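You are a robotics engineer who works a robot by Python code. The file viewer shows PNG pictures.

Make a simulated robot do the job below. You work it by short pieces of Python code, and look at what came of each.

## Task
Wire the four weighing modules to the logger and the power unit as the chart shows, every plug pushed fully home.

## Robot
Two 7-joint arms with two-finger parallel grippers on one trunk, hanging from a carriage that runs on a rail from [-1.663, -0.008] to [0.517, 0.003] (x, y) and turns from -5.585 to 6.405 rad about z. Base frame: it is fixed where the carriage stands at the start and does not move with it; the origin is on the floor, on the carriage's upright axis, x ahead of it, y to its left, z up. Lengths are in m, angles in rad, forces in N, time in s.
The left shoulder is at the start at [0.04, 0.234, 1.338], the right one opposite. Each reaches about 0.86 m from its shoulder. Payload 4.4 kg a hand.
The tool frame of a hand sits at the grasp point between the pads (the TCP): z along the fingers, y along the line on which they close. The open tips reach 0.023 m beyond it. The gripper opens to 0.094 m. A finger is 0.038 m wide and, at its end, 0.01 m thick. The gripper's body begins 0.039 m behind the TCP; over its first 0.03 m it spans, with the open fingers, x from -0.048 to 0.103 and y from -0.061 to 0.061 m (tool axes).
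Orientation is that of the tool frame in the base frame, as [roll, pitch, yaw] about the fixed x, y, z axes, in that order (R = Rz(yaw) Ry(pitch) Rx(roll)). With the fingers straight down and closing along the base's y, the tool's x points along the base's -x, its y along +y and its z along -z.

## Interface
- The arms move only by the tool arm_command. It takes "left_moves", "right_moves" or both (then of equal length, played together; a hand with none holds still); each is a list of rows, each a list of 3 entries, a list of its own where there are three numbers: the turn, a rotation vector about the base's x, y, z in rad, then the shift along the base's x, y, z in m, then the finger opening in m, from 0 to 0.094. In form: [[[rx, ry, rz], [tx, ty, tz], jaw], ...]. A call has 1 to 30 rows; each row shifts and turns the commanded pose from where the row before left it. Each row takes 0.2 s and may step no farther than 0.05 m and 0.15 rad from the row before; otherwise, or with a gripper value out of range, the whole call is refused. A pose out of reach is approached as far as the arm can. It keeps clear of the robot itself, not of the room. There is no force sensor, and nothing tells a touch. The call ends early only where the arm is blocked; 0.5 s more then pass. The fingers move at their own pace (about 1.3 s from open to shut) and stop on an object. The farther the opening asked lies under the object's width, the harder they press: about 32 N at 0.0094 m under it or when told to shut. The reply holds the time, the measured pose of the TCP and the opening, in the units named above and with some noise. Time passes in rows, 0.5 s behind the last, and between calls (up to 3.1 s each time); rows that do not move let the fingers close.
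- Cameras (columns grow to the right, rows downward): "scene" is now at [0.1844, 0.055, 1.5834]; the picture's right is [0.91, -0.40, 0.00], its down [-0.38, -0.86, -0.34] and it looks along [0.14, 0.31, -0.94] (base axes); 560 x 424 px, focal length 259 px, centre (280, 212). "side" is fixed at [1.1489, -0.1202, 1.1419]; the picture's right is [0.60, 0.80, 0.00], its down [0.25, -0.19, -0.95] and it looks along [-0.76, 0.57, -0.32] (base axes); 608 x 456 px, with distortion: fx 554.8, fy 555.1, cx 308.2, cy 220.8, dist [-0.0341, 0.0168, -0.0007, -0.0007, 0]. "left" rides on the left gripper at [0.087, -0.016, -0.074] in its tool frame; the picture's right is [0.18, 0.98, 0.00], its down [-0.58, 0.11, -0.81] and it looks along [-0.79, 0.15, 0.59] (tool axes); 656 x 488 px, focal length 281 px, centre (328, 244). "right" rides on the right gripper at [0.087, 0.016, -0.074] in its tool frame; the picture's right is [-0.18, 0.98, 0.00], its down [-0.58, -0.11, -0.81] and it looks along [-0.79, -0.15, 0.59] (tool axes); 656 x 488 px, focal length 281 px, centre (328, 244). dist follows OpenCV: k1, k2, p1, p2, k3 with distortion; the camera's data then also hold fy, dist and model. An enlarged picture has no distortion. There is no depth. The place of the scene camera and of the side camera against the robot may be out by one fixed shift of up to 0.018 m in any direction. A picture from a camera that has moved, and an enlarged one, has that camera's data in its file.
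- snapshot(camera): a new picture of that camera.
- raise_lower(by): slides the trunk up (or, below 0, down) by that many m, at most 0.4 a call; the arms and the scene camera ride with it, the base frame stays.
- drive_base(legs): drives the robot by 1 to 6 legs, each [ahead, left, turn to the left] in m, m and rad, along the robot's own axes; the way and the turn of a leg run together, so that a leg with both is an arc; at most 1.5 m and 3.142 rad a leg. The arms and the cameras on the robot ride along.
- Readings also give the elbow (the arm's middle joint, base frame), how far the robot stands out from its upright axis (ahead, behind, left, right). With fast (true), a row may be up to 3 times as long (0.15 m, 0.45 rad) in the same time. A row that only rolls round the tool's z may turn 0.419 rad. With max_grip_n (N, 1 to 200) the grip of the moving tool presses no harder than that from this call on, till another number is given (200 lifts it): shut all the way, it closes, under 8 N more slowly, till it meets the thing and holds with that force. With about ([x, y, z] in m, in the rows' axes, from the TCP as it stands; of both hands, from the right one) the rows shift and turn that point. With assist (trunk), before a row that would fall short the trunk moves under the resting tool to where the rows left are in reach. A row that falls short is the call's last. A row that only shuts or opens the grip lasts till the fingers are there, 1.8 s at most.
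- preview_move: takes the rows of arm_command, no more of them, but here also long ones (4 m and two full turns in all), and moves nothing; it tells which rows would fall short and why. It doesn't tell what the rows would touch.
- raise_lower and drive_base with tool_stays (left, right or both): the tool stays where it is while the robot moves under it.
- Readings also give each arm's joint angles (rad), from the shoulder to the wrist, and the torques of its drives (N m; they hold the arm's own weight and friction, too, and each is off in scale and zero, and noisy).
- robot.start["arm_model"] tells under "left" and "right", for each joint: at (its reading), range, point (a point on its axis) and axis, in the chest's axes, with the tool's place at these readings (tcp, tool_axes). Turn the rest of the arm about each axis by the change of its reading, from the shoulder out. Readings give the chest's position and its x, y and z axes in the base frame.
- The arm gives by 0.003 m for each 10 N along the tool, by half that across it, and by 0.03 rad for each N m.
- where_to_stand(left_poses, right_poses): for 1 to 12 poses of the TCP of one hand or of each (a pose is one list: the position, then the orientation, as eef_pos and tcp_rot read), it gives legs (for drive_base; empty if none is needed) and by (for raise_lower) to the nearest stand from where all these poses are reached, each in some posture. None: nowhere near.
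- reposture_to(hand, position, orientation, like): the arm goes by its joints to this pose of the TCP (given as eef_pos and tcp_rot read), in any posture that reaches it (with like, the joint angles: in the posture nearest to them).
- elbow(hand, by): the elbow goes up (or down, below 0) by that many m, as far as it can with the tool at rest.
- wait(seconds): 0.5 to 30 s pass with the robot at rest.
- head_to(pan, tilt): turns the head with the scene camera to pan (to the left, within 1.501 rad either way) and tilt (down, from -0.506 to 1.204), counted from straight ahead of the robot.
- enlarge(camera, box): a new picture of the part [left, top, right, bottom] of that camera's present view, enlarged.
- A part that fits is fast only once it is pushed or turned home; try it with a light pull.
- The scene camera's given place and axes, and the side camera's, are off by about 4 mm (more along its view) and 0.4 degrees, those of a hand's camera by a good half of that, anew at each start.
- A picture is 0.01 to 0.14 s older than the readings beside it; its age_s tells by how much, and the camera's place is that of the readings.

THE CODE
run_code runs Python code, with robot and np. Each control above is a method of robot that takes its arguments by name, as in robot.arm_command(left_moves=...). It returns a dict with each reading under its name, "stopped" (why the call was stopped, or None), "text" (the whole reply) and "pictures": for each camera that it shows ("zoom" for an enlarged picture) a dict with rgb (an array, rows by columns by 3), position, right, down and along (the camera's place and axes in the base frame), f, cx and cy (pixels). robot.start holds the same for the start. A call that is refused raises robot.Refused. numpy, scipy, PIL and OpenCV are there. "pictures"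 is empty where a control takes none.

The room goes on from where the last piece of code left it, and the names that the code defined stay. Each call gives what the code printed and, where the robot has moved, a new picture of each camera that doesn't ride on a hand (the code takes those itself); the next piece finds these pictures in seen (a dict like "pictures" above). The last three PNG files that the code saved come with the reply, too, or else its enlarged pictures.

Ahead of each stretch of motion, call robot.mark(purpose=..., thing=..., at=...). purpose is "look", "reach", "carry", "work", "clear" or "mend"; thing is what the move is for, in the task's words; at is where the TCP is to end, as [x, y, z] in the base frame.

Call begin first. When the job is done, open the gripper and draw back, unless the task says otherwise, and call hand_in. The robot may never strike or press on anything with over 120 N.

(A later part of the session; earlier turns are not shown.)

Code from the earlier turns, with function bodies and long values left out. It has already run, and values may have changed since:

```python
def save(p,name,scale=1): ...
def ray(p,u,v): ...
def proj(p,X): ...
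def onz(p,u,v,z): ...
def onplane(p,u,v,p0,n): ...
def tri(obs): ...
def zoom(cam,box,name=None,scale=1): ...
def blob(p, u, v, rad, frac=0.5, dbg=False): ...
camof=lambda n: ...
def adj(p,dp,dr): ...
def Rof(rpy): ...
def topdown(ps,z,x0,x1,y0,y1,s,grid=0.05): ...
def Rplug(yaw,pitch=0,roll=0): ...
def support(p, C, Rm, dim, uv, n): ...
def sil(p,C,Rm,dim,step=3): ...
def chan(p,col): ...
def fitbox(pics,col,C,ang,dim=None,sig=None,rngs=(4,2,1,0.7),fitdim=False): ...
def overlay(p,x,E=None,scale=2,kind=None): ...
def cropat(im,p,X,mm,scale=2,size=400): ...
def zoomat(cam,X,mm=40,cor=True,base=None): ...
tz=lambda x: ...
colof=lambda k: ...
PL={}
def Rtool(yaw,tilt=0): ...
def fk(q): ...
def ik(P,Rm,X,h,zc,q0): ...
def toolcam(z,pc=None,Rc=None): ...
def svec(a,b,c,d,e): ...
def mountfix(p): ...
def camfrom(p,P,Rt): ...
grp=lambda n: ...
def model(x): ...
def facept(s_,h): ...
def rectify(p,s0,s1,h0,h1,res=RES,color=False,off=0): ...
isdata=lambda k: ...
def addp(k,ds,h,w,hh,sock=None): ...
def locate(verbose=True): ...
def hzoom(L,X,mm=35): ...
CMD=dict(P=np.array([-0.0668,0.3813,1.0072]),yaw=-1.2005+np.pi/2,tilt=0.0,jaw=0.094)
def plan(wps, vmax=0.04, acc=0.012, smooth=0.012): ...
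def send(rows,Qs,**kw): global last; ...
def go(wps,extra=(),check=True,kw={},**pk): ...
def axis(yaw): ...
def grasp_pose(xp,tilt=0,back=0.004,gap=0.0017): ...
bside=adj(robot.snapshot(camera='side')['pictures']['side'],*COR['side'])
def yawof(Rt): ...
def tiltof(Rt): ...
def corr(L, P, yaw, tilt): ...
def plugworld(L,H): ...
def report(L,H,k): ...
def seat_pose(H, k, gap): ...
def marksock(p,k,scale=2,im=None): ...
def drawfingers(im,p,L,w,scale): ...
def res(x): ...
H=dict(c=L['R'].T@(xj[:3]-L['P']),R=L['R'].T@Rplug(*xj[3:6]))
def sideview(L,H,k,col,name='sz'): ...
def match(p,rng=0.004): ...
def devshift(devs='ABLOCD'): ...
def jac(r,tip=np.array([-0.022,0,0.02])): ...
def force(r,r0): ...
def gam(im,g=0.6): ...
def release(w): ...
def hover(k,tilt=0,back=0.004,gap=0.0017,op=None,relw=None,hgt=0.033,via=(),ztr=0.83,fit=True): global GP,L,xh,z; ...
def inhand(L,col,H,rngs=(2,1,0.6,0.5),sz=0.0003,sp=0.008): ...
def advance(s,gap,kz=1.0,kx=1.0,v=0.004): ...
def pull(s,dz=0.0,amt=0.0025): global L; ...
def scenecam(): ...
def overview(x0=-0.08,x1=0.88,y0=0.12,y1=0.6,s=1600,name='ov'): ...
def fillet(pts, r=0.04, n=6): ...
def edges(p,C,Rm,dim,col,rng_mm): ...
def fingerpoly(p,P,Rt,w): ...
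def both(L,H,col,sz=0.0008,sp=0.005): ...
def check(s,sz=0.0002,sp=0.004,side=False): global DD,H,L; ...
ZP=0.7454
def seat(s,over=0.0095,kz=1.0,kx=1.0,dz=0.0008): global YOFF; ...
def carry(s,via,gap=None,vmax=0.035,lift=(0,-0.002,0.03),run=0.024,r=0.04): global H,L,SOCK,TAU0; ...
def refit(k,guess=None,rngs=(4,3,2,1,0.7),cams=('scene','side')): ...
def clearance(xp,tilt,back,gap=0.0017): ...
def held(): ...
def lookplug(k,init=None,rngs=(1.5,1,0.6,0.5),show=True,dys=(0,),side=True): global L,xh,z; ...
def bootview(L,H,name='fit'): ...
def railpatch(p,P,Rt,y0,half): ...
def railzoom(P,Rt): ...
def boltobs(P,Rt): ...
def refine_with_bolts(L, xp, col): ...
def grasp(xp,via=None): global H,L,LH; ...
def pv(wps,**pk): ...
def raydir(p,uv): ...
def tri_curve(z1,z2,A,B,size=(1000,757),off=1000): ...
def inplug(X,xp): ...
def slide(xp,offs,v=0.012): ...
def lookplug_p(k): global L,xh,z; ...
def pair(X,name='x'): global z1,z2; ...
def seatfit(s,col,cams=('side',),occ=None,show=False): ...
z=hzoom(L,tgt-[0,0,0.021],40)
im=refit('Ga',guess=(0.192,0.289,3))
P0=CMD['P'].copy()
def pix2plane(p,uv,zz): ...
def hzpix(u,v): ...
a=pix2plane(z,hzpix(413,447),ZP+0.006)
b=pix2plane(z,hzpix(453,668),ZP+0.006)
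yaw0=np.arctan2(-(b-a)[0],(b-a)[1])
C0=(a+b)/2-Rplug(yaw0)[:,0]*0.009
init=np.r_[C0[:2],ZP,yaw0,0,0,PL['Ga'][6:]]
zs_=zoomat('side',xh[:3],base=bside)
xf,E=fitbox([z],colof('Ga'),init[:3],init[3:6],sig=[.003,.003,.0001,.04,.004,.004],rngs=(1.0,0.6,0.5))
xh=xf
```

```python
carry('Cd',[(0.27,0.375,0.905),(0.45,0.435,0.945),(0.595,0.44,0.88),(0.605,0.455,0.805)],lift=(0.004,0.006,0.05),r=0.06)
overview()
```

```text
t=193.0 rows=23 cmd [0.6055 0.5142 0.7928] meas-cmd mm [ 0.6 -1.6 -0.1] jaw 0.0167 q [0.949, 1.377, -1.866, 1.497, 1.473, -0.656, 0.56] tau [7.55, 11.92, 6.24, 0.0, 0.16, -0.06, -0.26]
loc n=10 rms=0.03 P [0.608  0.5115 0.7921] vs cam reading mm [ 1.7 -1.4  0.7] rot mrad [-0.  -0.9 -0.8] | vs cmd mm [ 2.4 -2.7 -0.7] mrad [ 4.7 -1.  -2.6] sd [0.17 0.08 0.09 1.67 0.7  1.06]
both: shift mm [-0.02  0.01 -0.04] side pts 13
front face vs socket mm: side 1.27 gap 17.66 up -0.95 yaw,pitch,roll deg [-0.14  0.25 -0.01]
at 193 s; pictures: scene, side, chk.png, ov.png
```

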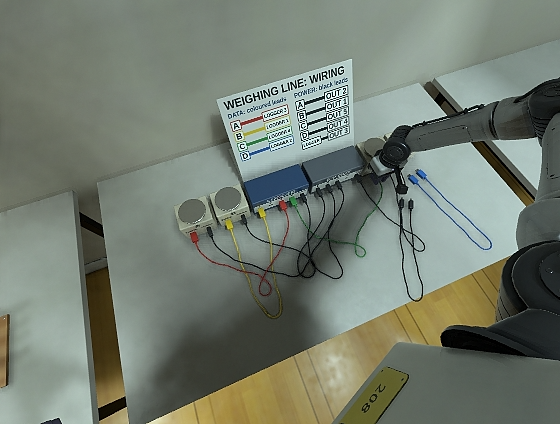

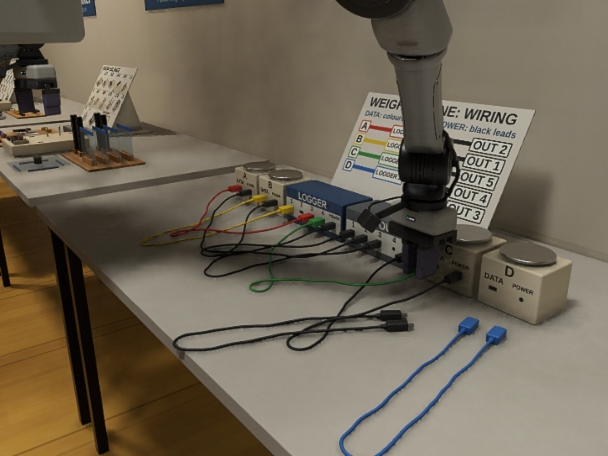

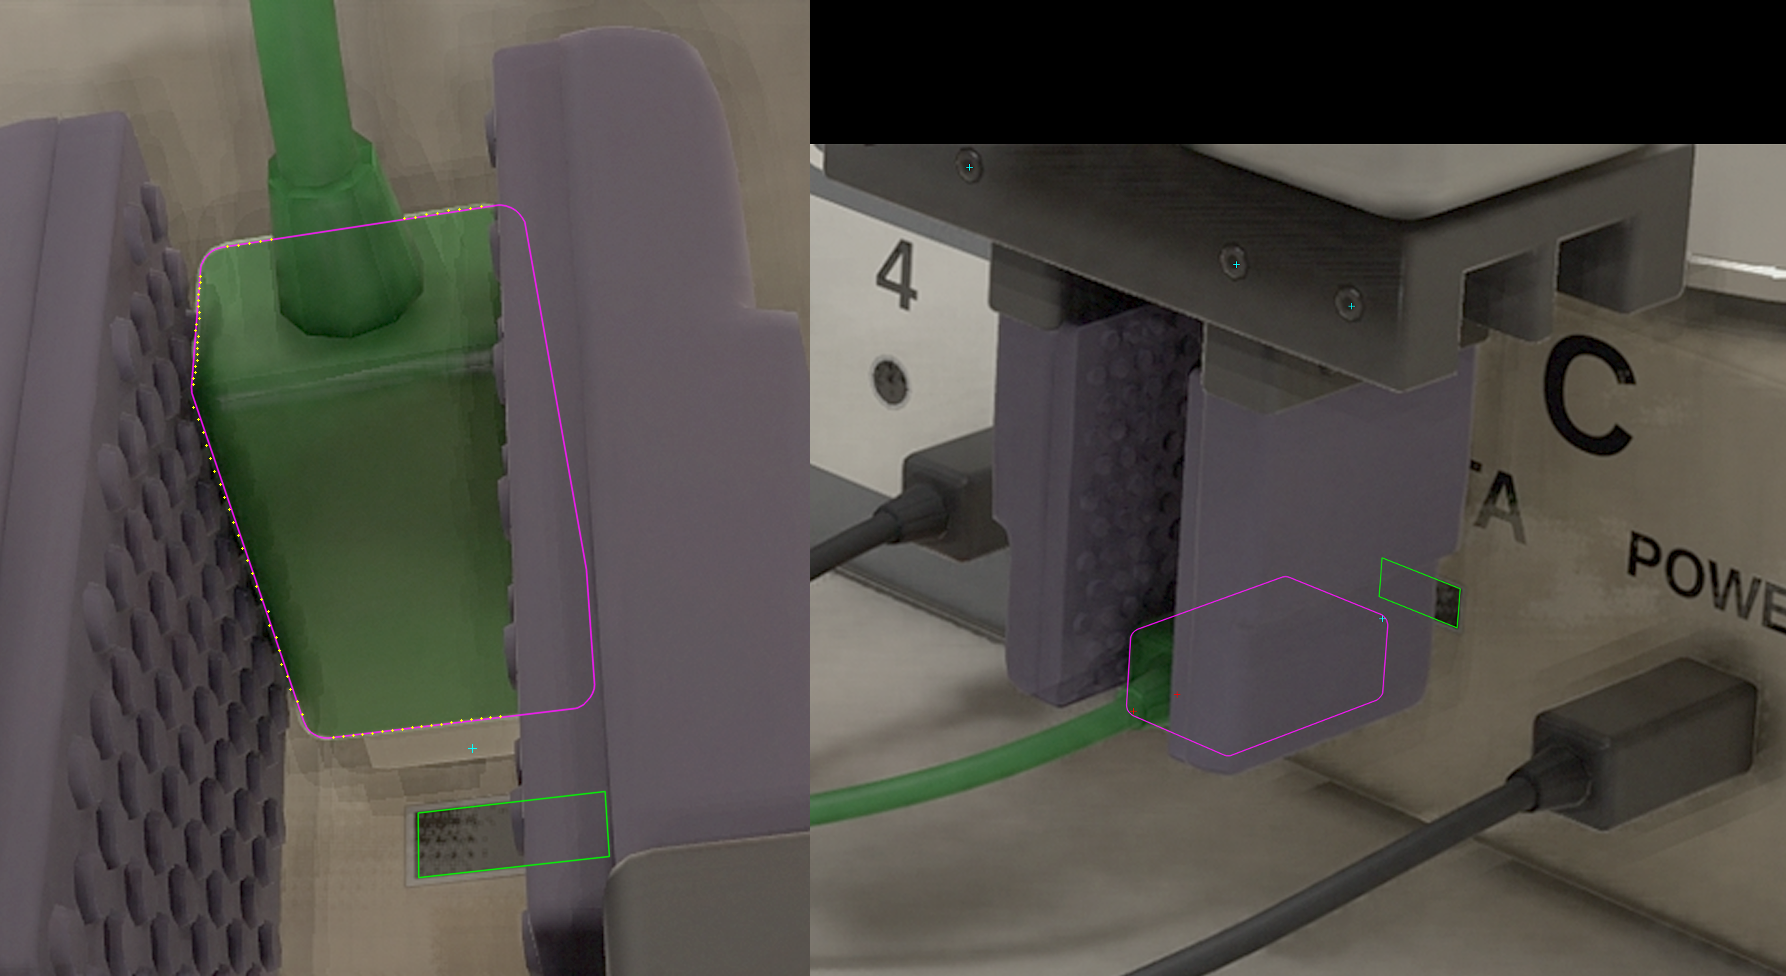

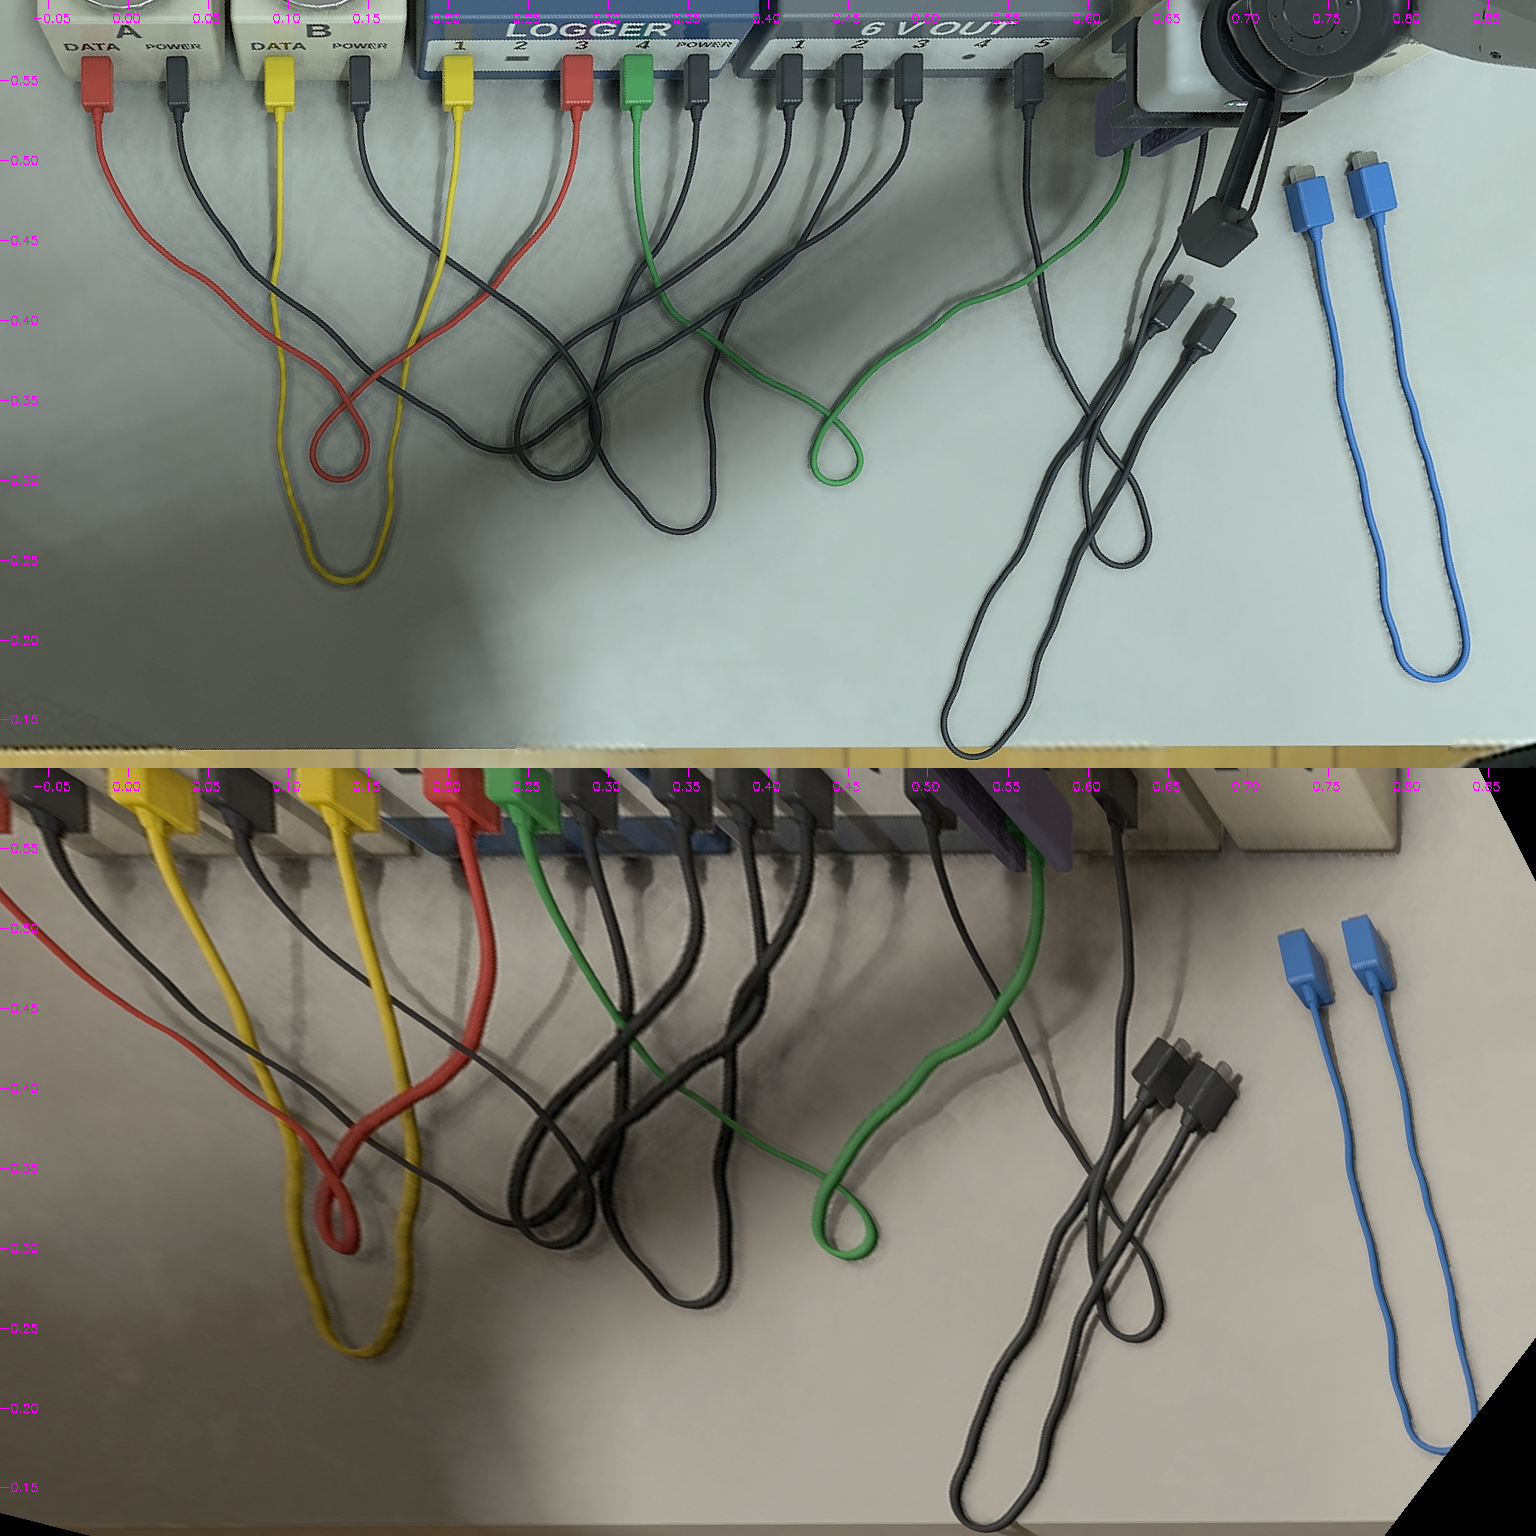

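```python
ok=seat('Cd',kz=0.9,kx=0.9,over=0.009)
print(ok)
```

```text
t=194.8 rows=7 cmd [0.6043 0.5408 0.7945] meas-cmd mm [  1.  -10.7  -0.6] jaw 0.0167 q [0.96, 1.339, -1.838, 1.424, 1.541, -0.7, 0.483] tau [12.21, 10.0, 9.95, -4.12, -1.09, 1.95, 0.03]
force N [ 3.2 16.1 -8.7] resid [ 0.43 -0.73  0.13  0.12 -0.14 -0.14  0.22]
loc n=14 rms=0.02 P [0.6068 0.5302 0.793 ] vs cam reading mm [ 0.7 -1.8 -0. ] rot mrad [-0.  -1.1  0.6] | vs cmd mm [  2.5 -10.6  -1.5] mrad [-7.9 -0.   0.8] sd [0.09 0.06 0.07 1.65 0.59 0.74]
inhand shift mm [-0.04  0.01 -0.01] ang deg [-0.01 -0.    0.01] c [-0.008   0.0002  0.0212]
front face vs socket mm: side 0.03 gap -0.77 up -0.41 yaw,pitch,roll deg [ 0.04 -0.48  0.06]
t=195.5 rows=3 cmd [0.6043 0.5278 0.7937] meas-cmd mm [0.9 2.  0. ] jaw 0.0167 q [0.949, 1.349, -1.84, 1.443, 1.513, -0.681, 0.515] tau [6.67, 12.03, 5.21, 1.63, 0.48, -0.62, -0.12]
force N [-1.4 -4.7  2.8] resid [ 0.2  -0.04 -0.12  0.2  -0.04  0.01  0.17]
loc n=14 rms=0.02 P [0.6067 0.5299 0.7927] vs cam reading mm [ 0.6 -1.9  0.9] rot mrad [-0.1 -1.5  0.3] | vs cmd mm [ 2.3  2.1 -1. ] mrad [ 5.7 -1.3 -1.5] sd [0.09 0.06 0.07 1.65 0.58 0.75]
inhand shift mm [-0.03 -0.01 -0.01] ang deg [-0.   -0.01  0.  ] c [-0.008   0.0002  0.0212]
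front face vs socket mm: side 0.03 gap -0.75 up -0.37 yaw,pitch,roll deg [-0.09  0.3  -0.02]
moved under pull mm 0.02
True
at 196 s; pictures: scene, side, chk.png
```

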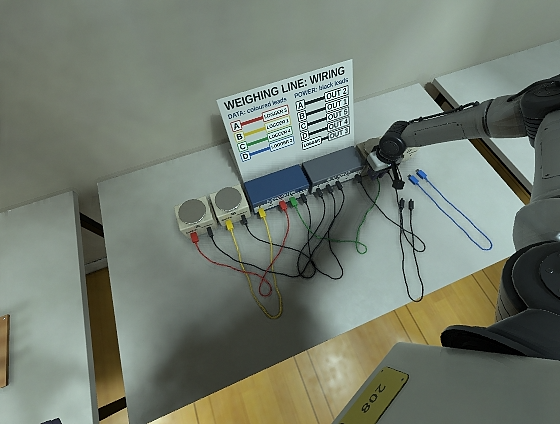

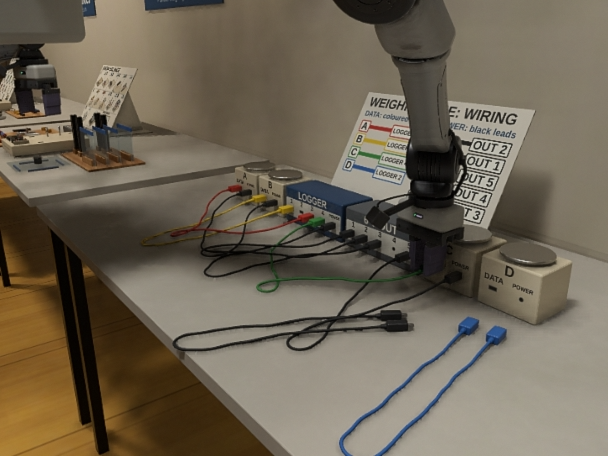

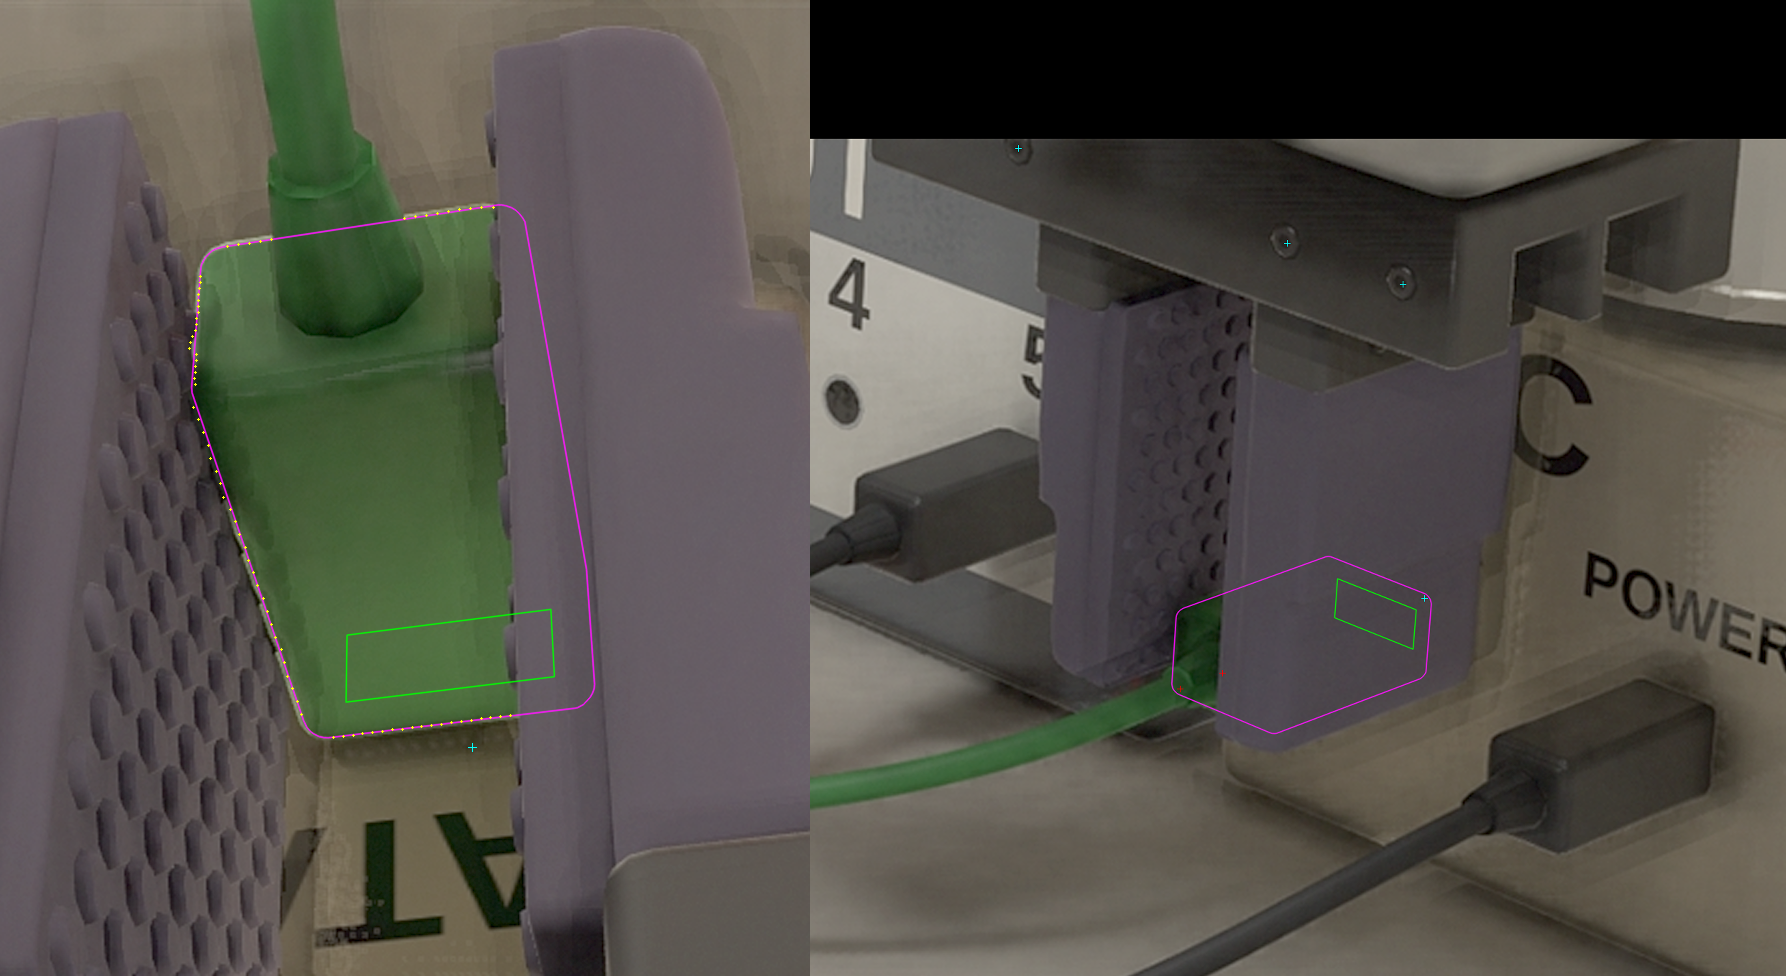

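```python
a=refit('K5a',guess=(0.652,0.408,-29)); b=refit('K5b',guess=(0.677,0.396,-30)); save(np.vstack([a,b]),'fit')
pair([0.615,0.30,0.745],'y')
pair([0.645,0.40,0.75],'x')
```

```text
K5a [0.6489 0.4074 0.7455] [-37.3   0.1  -0. ] 58
K5b [0.6745 0.3935 0.7452] [-26.5  -0.   -0. ] 23
at 196 s; pictures: fit.png, y.png, x.png
```

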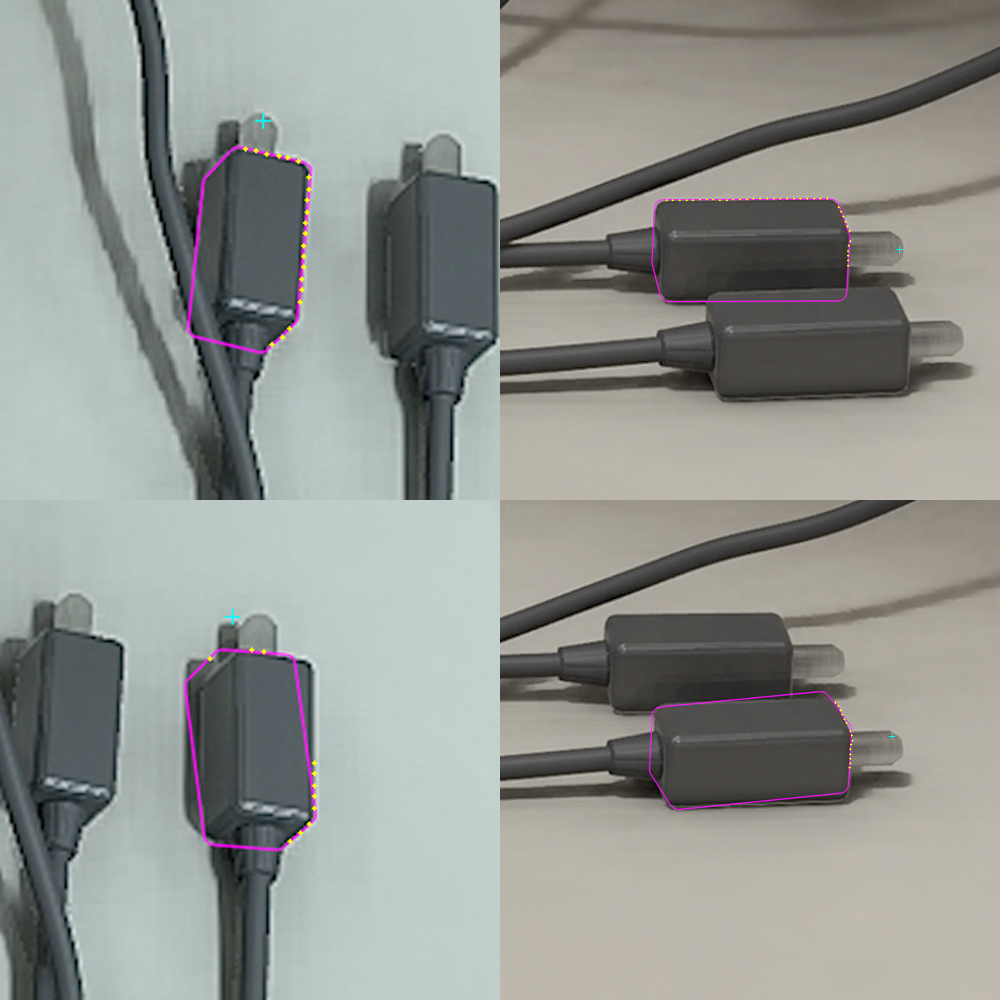

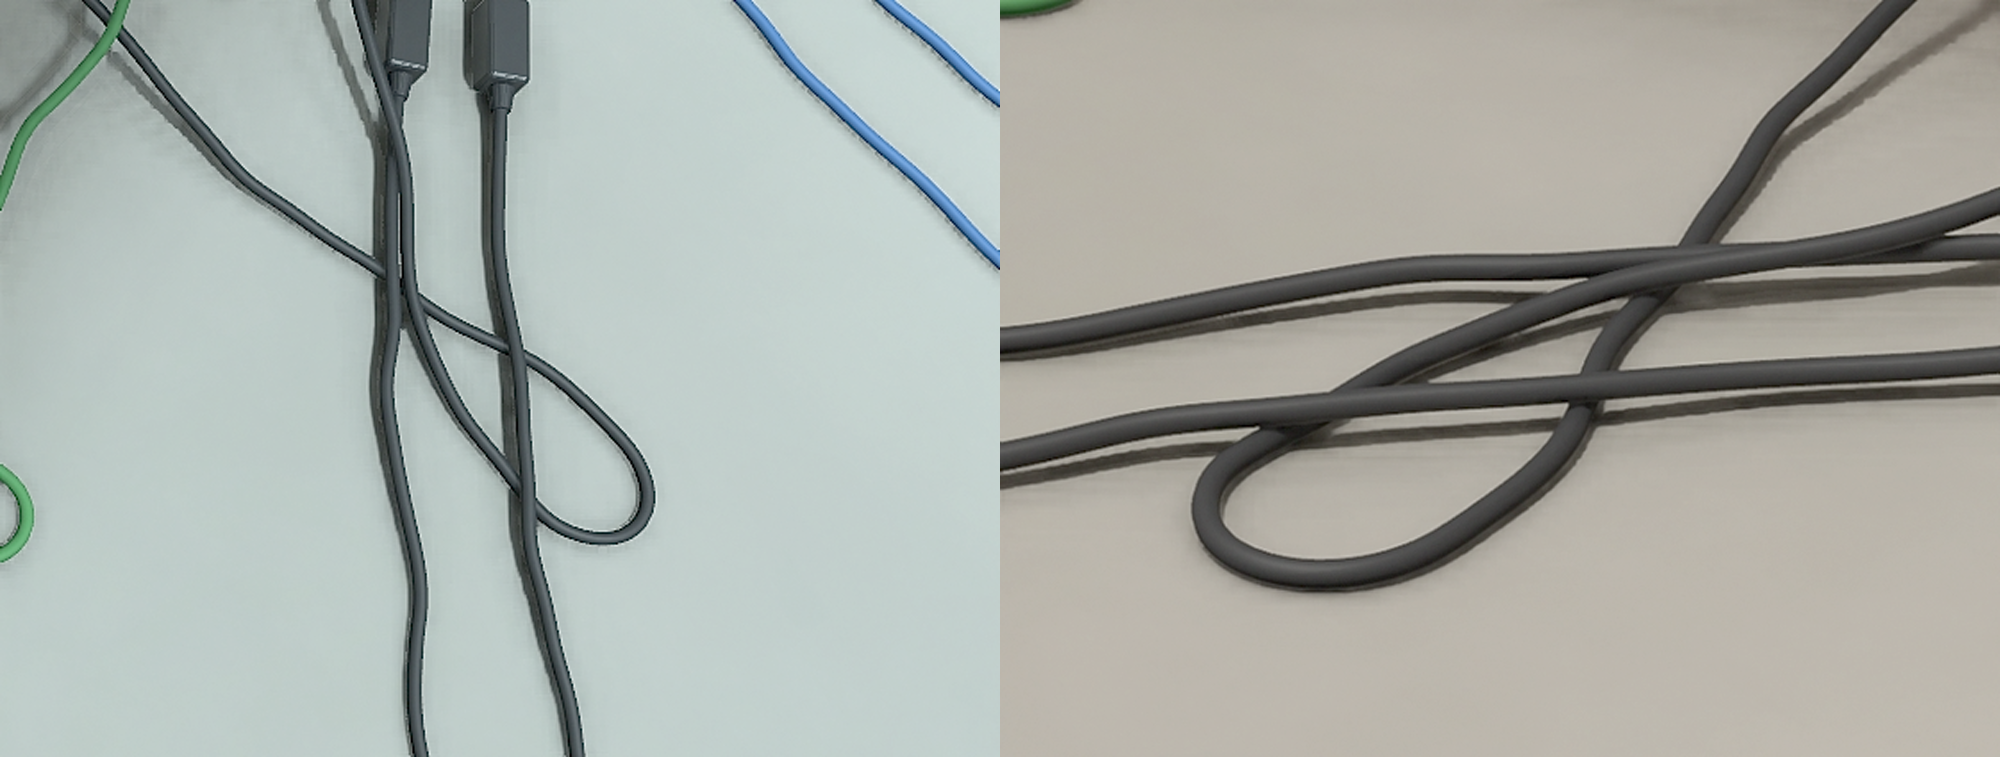

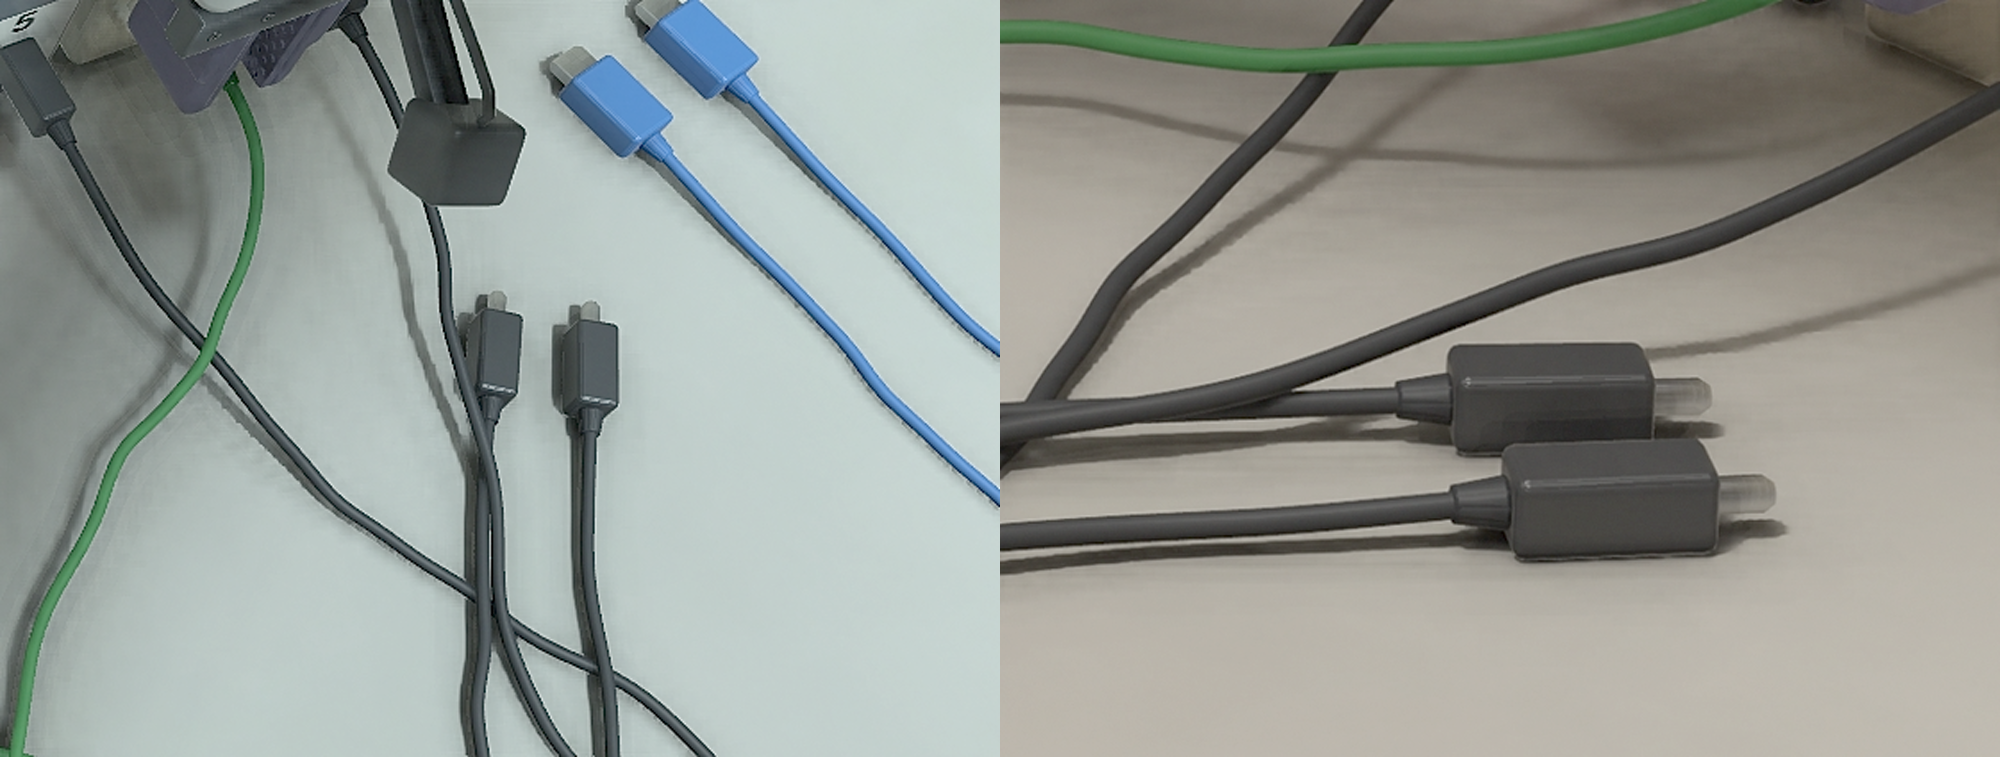

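```python
a=refit('Ba',guess=(0.736,0.472,12)); b=refit('Bb',guess=(0.775,0.48,12)); save(np.vstack([a,b]),'fit')
clearance(PL['Ba'],0,0.004)
hover('Ba',back=0.004,relw=0.025)
```

```text
Ba [0.7372 0.4719 0.7456] [12.3  0.2 -0.2] 139
Bb [0.7762 0.4806 0.7456] [12.3  0.1 -0.1] 145
['box dy 37.9 dz -9.8', 'rail dy 53.7 dz -16.8', 'body dy 48.4 dz 2.2']
t=196.6 rows=1 cmd [0.6043 0.5278 0.7937] meas-cmd mm [ 1.5 -1.6  0. ] jaw 0.0246 q [0.948, 1.351, -1.84, 1.447, 1.522, -0.682, 0.51] tau [8.04, 10.72, 5.94, 0.13, 0.1, -0.1, -0.07]
t=198.9 rows=9 cmd [0.7376 0.4645 0.7969] meas-cmd mm [ 1.1 -1.2  0.2] jaw 0.026 q [0.803, 1.503, -1.876, 1.321, 1.908, -0.532, -0.204] tau [4.46, 15.39, 4.52, -1.58, -0.01, -0.01, -0.09]
loc n=2 rms=0.03 P [0.7398 0.4635 0.7969] vs cam reading mm [ 0.9 -1.8 -0. ] rot mrad [-0.2 -0.2  0.6] | vs cmd mm [ 2.2 -1.  -0. ] mrad [-0.  -3.9 -3.1] sd [0.82 0.79 0.51 1.78 1.61 1.66]
Ba fit [0.7367 0.4728 0.7453] yaw 12.3 inl 130 moved mm [-0.5  0.8 -0.3]
at 199 s; pictures: scene, side, fit.png, hz.png
```

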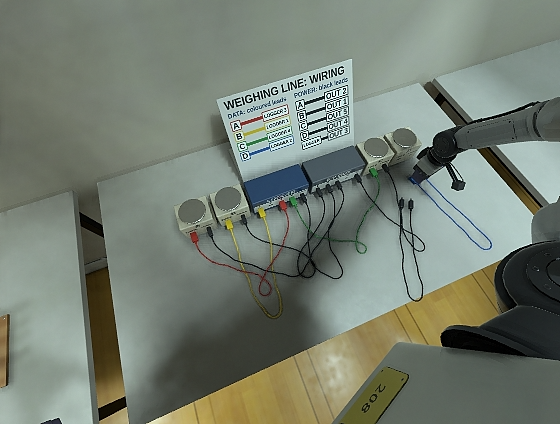

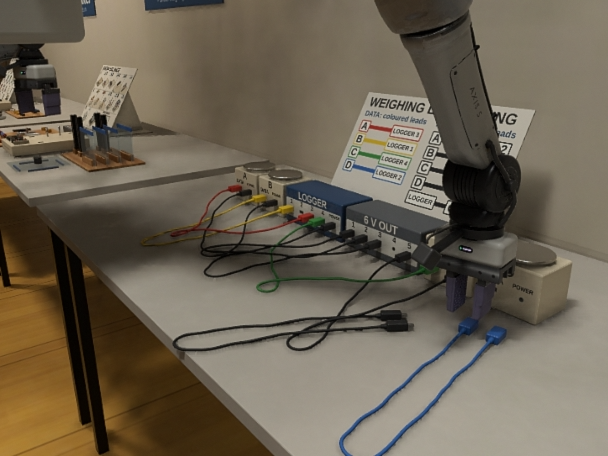

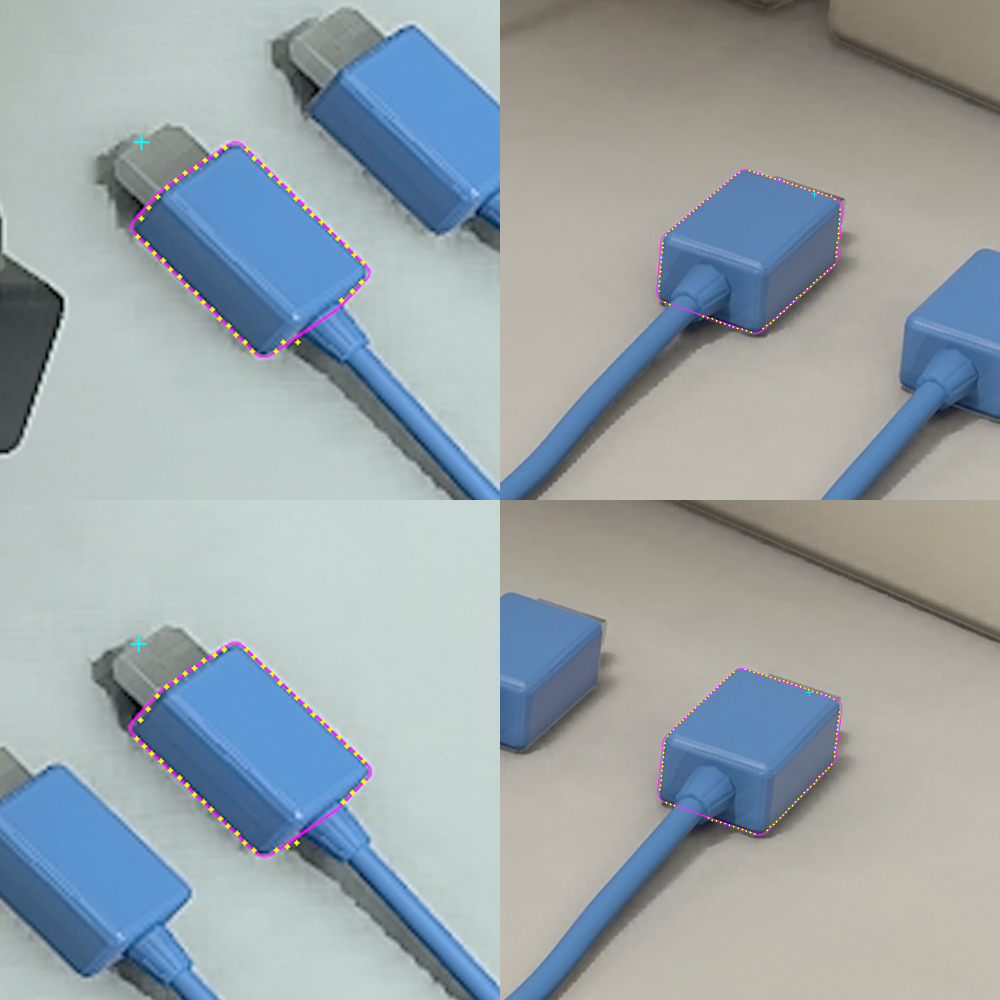

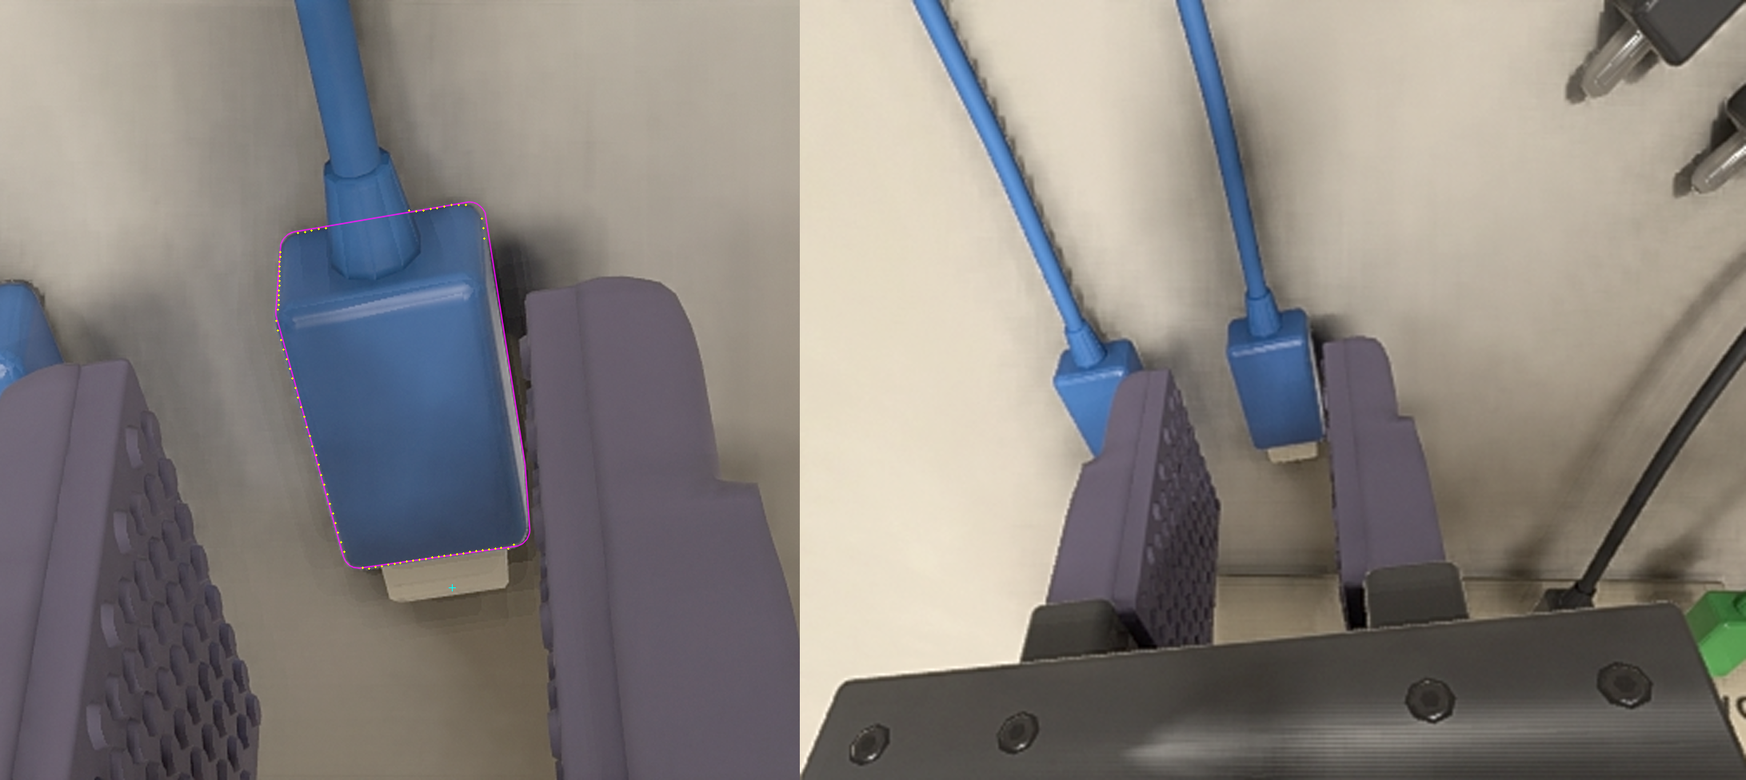

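```python
grasp(xh)
if held():
    carry('Dd',[],lift=(-0.012,0.008,0.028),r=0.02)
```

```text
t=200.6 rows=5 cmd [0.7361 0.466  0.7643] meas-cmd mm [ 1.9 -0.6 -1.9] jaw 0.0168 q [0.733, 1.412, -1.874, 1.216, 2.014, -0.483, -0.29] tau [4.9, 16.18, 3.52, -1.61, 0.07, -0.07, -0.1]
loc n=0 rms=0.00 P [0.7395 0.4657 0.7648] vs cam reading mm [ 1.5 -0.5  1. ] rot mrad [0. 0. 0.] | vs cmd mm [ 3.4 -0.3  0.5] mrad [-1.4 -3.2  1.7] sd [0. 0. 0. 0. 0. 0.]
bolts [(0.99, -1.65, 1.95), (0.99, -1.65, 1.95), (0.97, -1.5, 1.8)]
TCP z 0.7648 with bolts 0.7633 planned 0.7642
inhand shift mm [-0.03 -0.71 -0.03] ang deg [ 0.   -0.03  0.01] c [-0.0076  0.0003  0.018 ]
t=202.5 rows=7 cmd [0.7156 0.5151 0.7897] meas-cmd mm [ 1.9 -0.1 -2.4] jaw 0.0168 q [0.934, 1.389, -1.953, 1.197, 1.939, -0.602, 0.005] tau [6.14, 13.61, 5.25, -1.75, 0.17, 0.0, -0.23]
loc n=3 rms=0.07 P [0.7181 0.5138 0.7882] vs cam reading mm [ 1.  -1.9 -0.2] rot mrad [-0.2  0.5  0.3] | vs cmd mm [ 2.5 -1.2 -1.4] mrad [ 0.  -4.1  1.5] sd [0.43 0.66 0.39 1.79 1.67 1.75]
both: shift mm [-0.03  0.1  -0.07] side pts 20
front face vs socket mm: side 1.37 gap 16.21 up -1.77 yaw,pitch,roll deg [ 0.09  0.06 -0.06]
at 202 s; pictures: scene, side, hz.png, chk.png
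```

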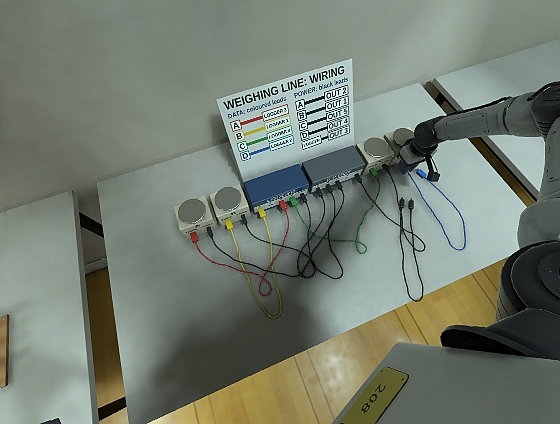

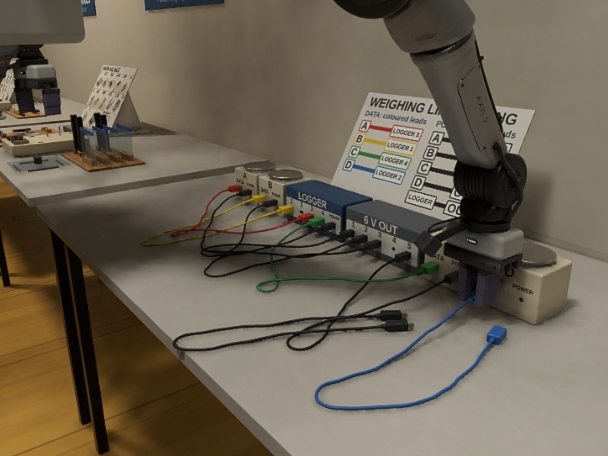

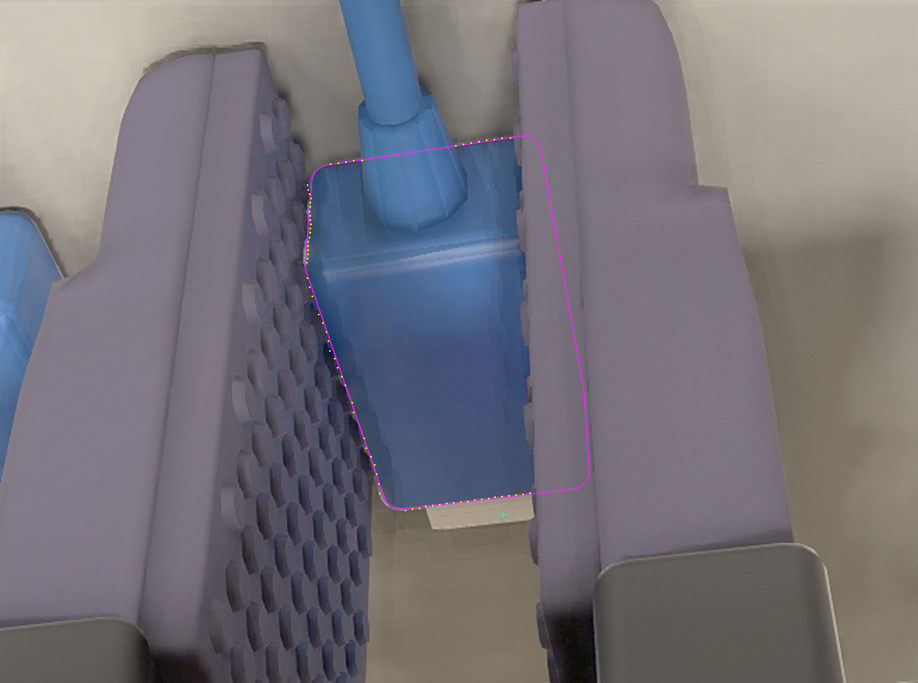

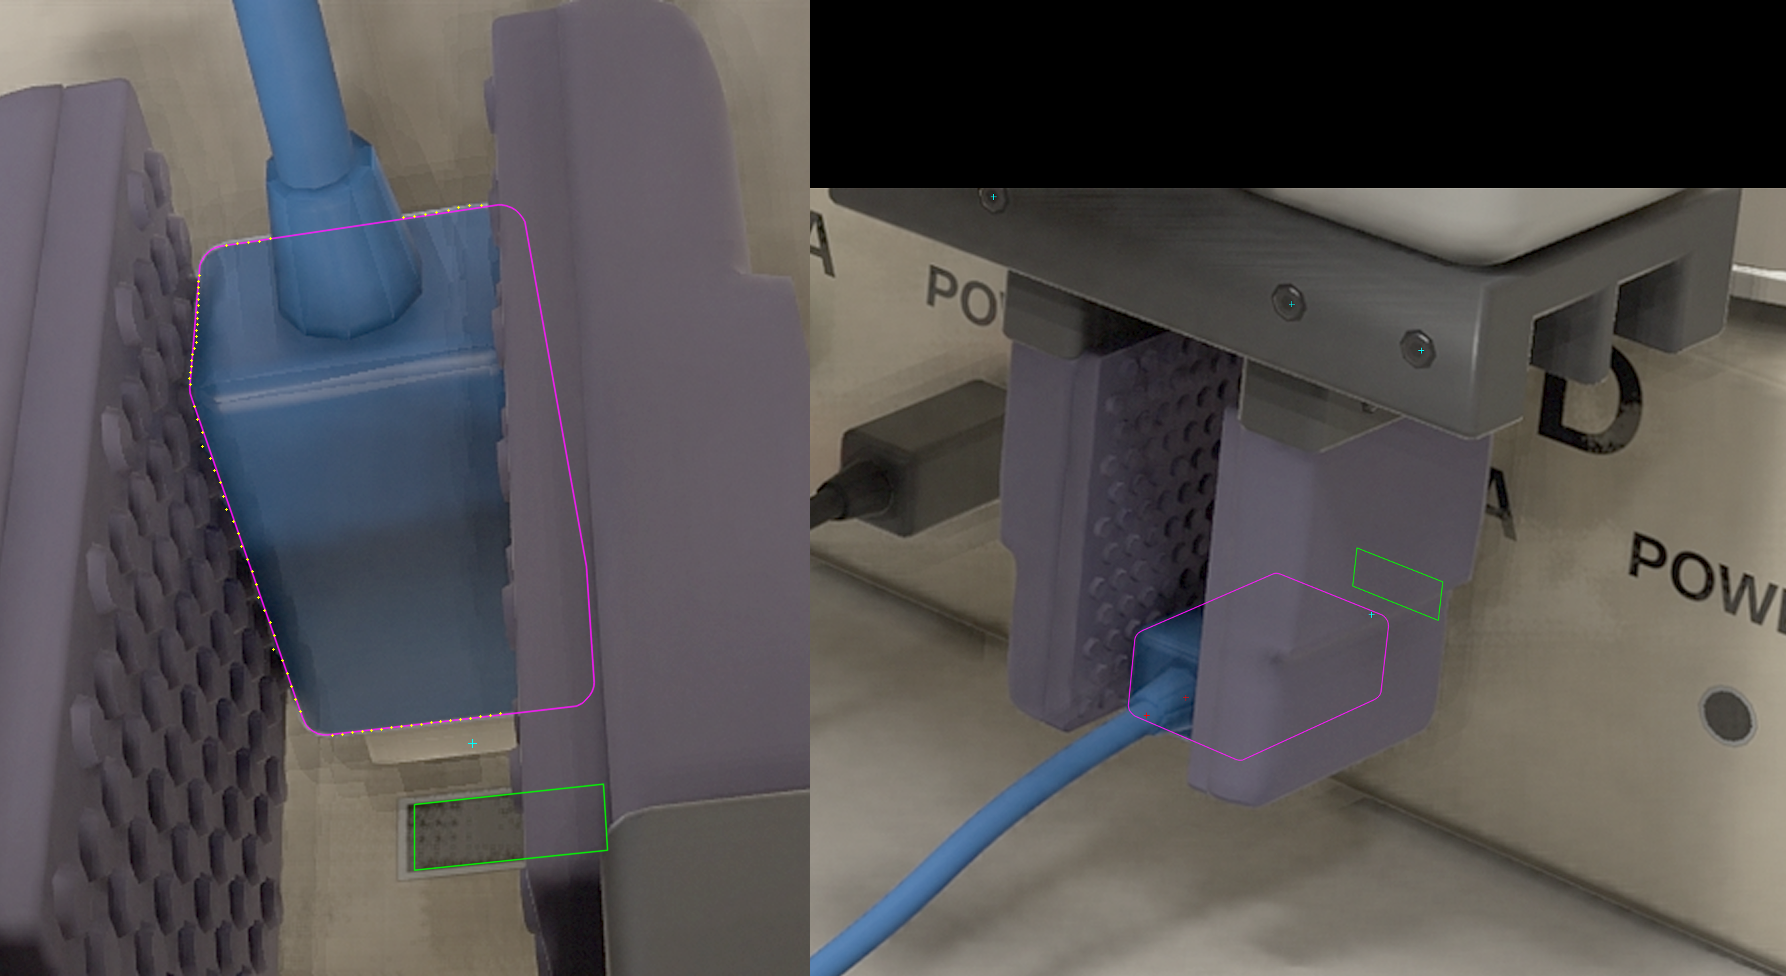

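```python
robot.mark(purpose='work',thing='blue data plug into module D DATA',at=seat_pose(H,'Dd',0)[0].tolist())
advance('Dd',0.0135,kx=0.65,kz=0.8); check('Dd',side=True)
```

```text
t=202.9 rows=1 cmd [0.7147 0.5178 0.7911] meas-cmd mm [ 0.8 -0.5 -0.3] jaw 0.0168 q [0.941, 1.389, -1.95, 1.197, 1.932, -0.609, 0.01] tau [6.88, 13.09, 5.08, -1.66, 0.01, -0.1, -0.07]
loc n=3 rms=0.05 P [0.7169 0.517  0.7899] vs cam reading mm [ 1.8 -2.1 -0.4] rot mrad [-0.2  0.1  0.4] | vs cmd mm [ 2.2 -0.7 -1.2] mrad [ 1.8 -2.2  3.1] sd [0.42 0.64 0.4  1.79 1.67 1.75]
both: shift mm [-0.03  0.03 -0.03] side pts 20
front face vs socket mm: side 0.11 gap 12.96 up -0.12 yaw,pitch,roll deg [0.19 0.22 0.06]
at 203 s; pictures: scene, side, chk.png
```

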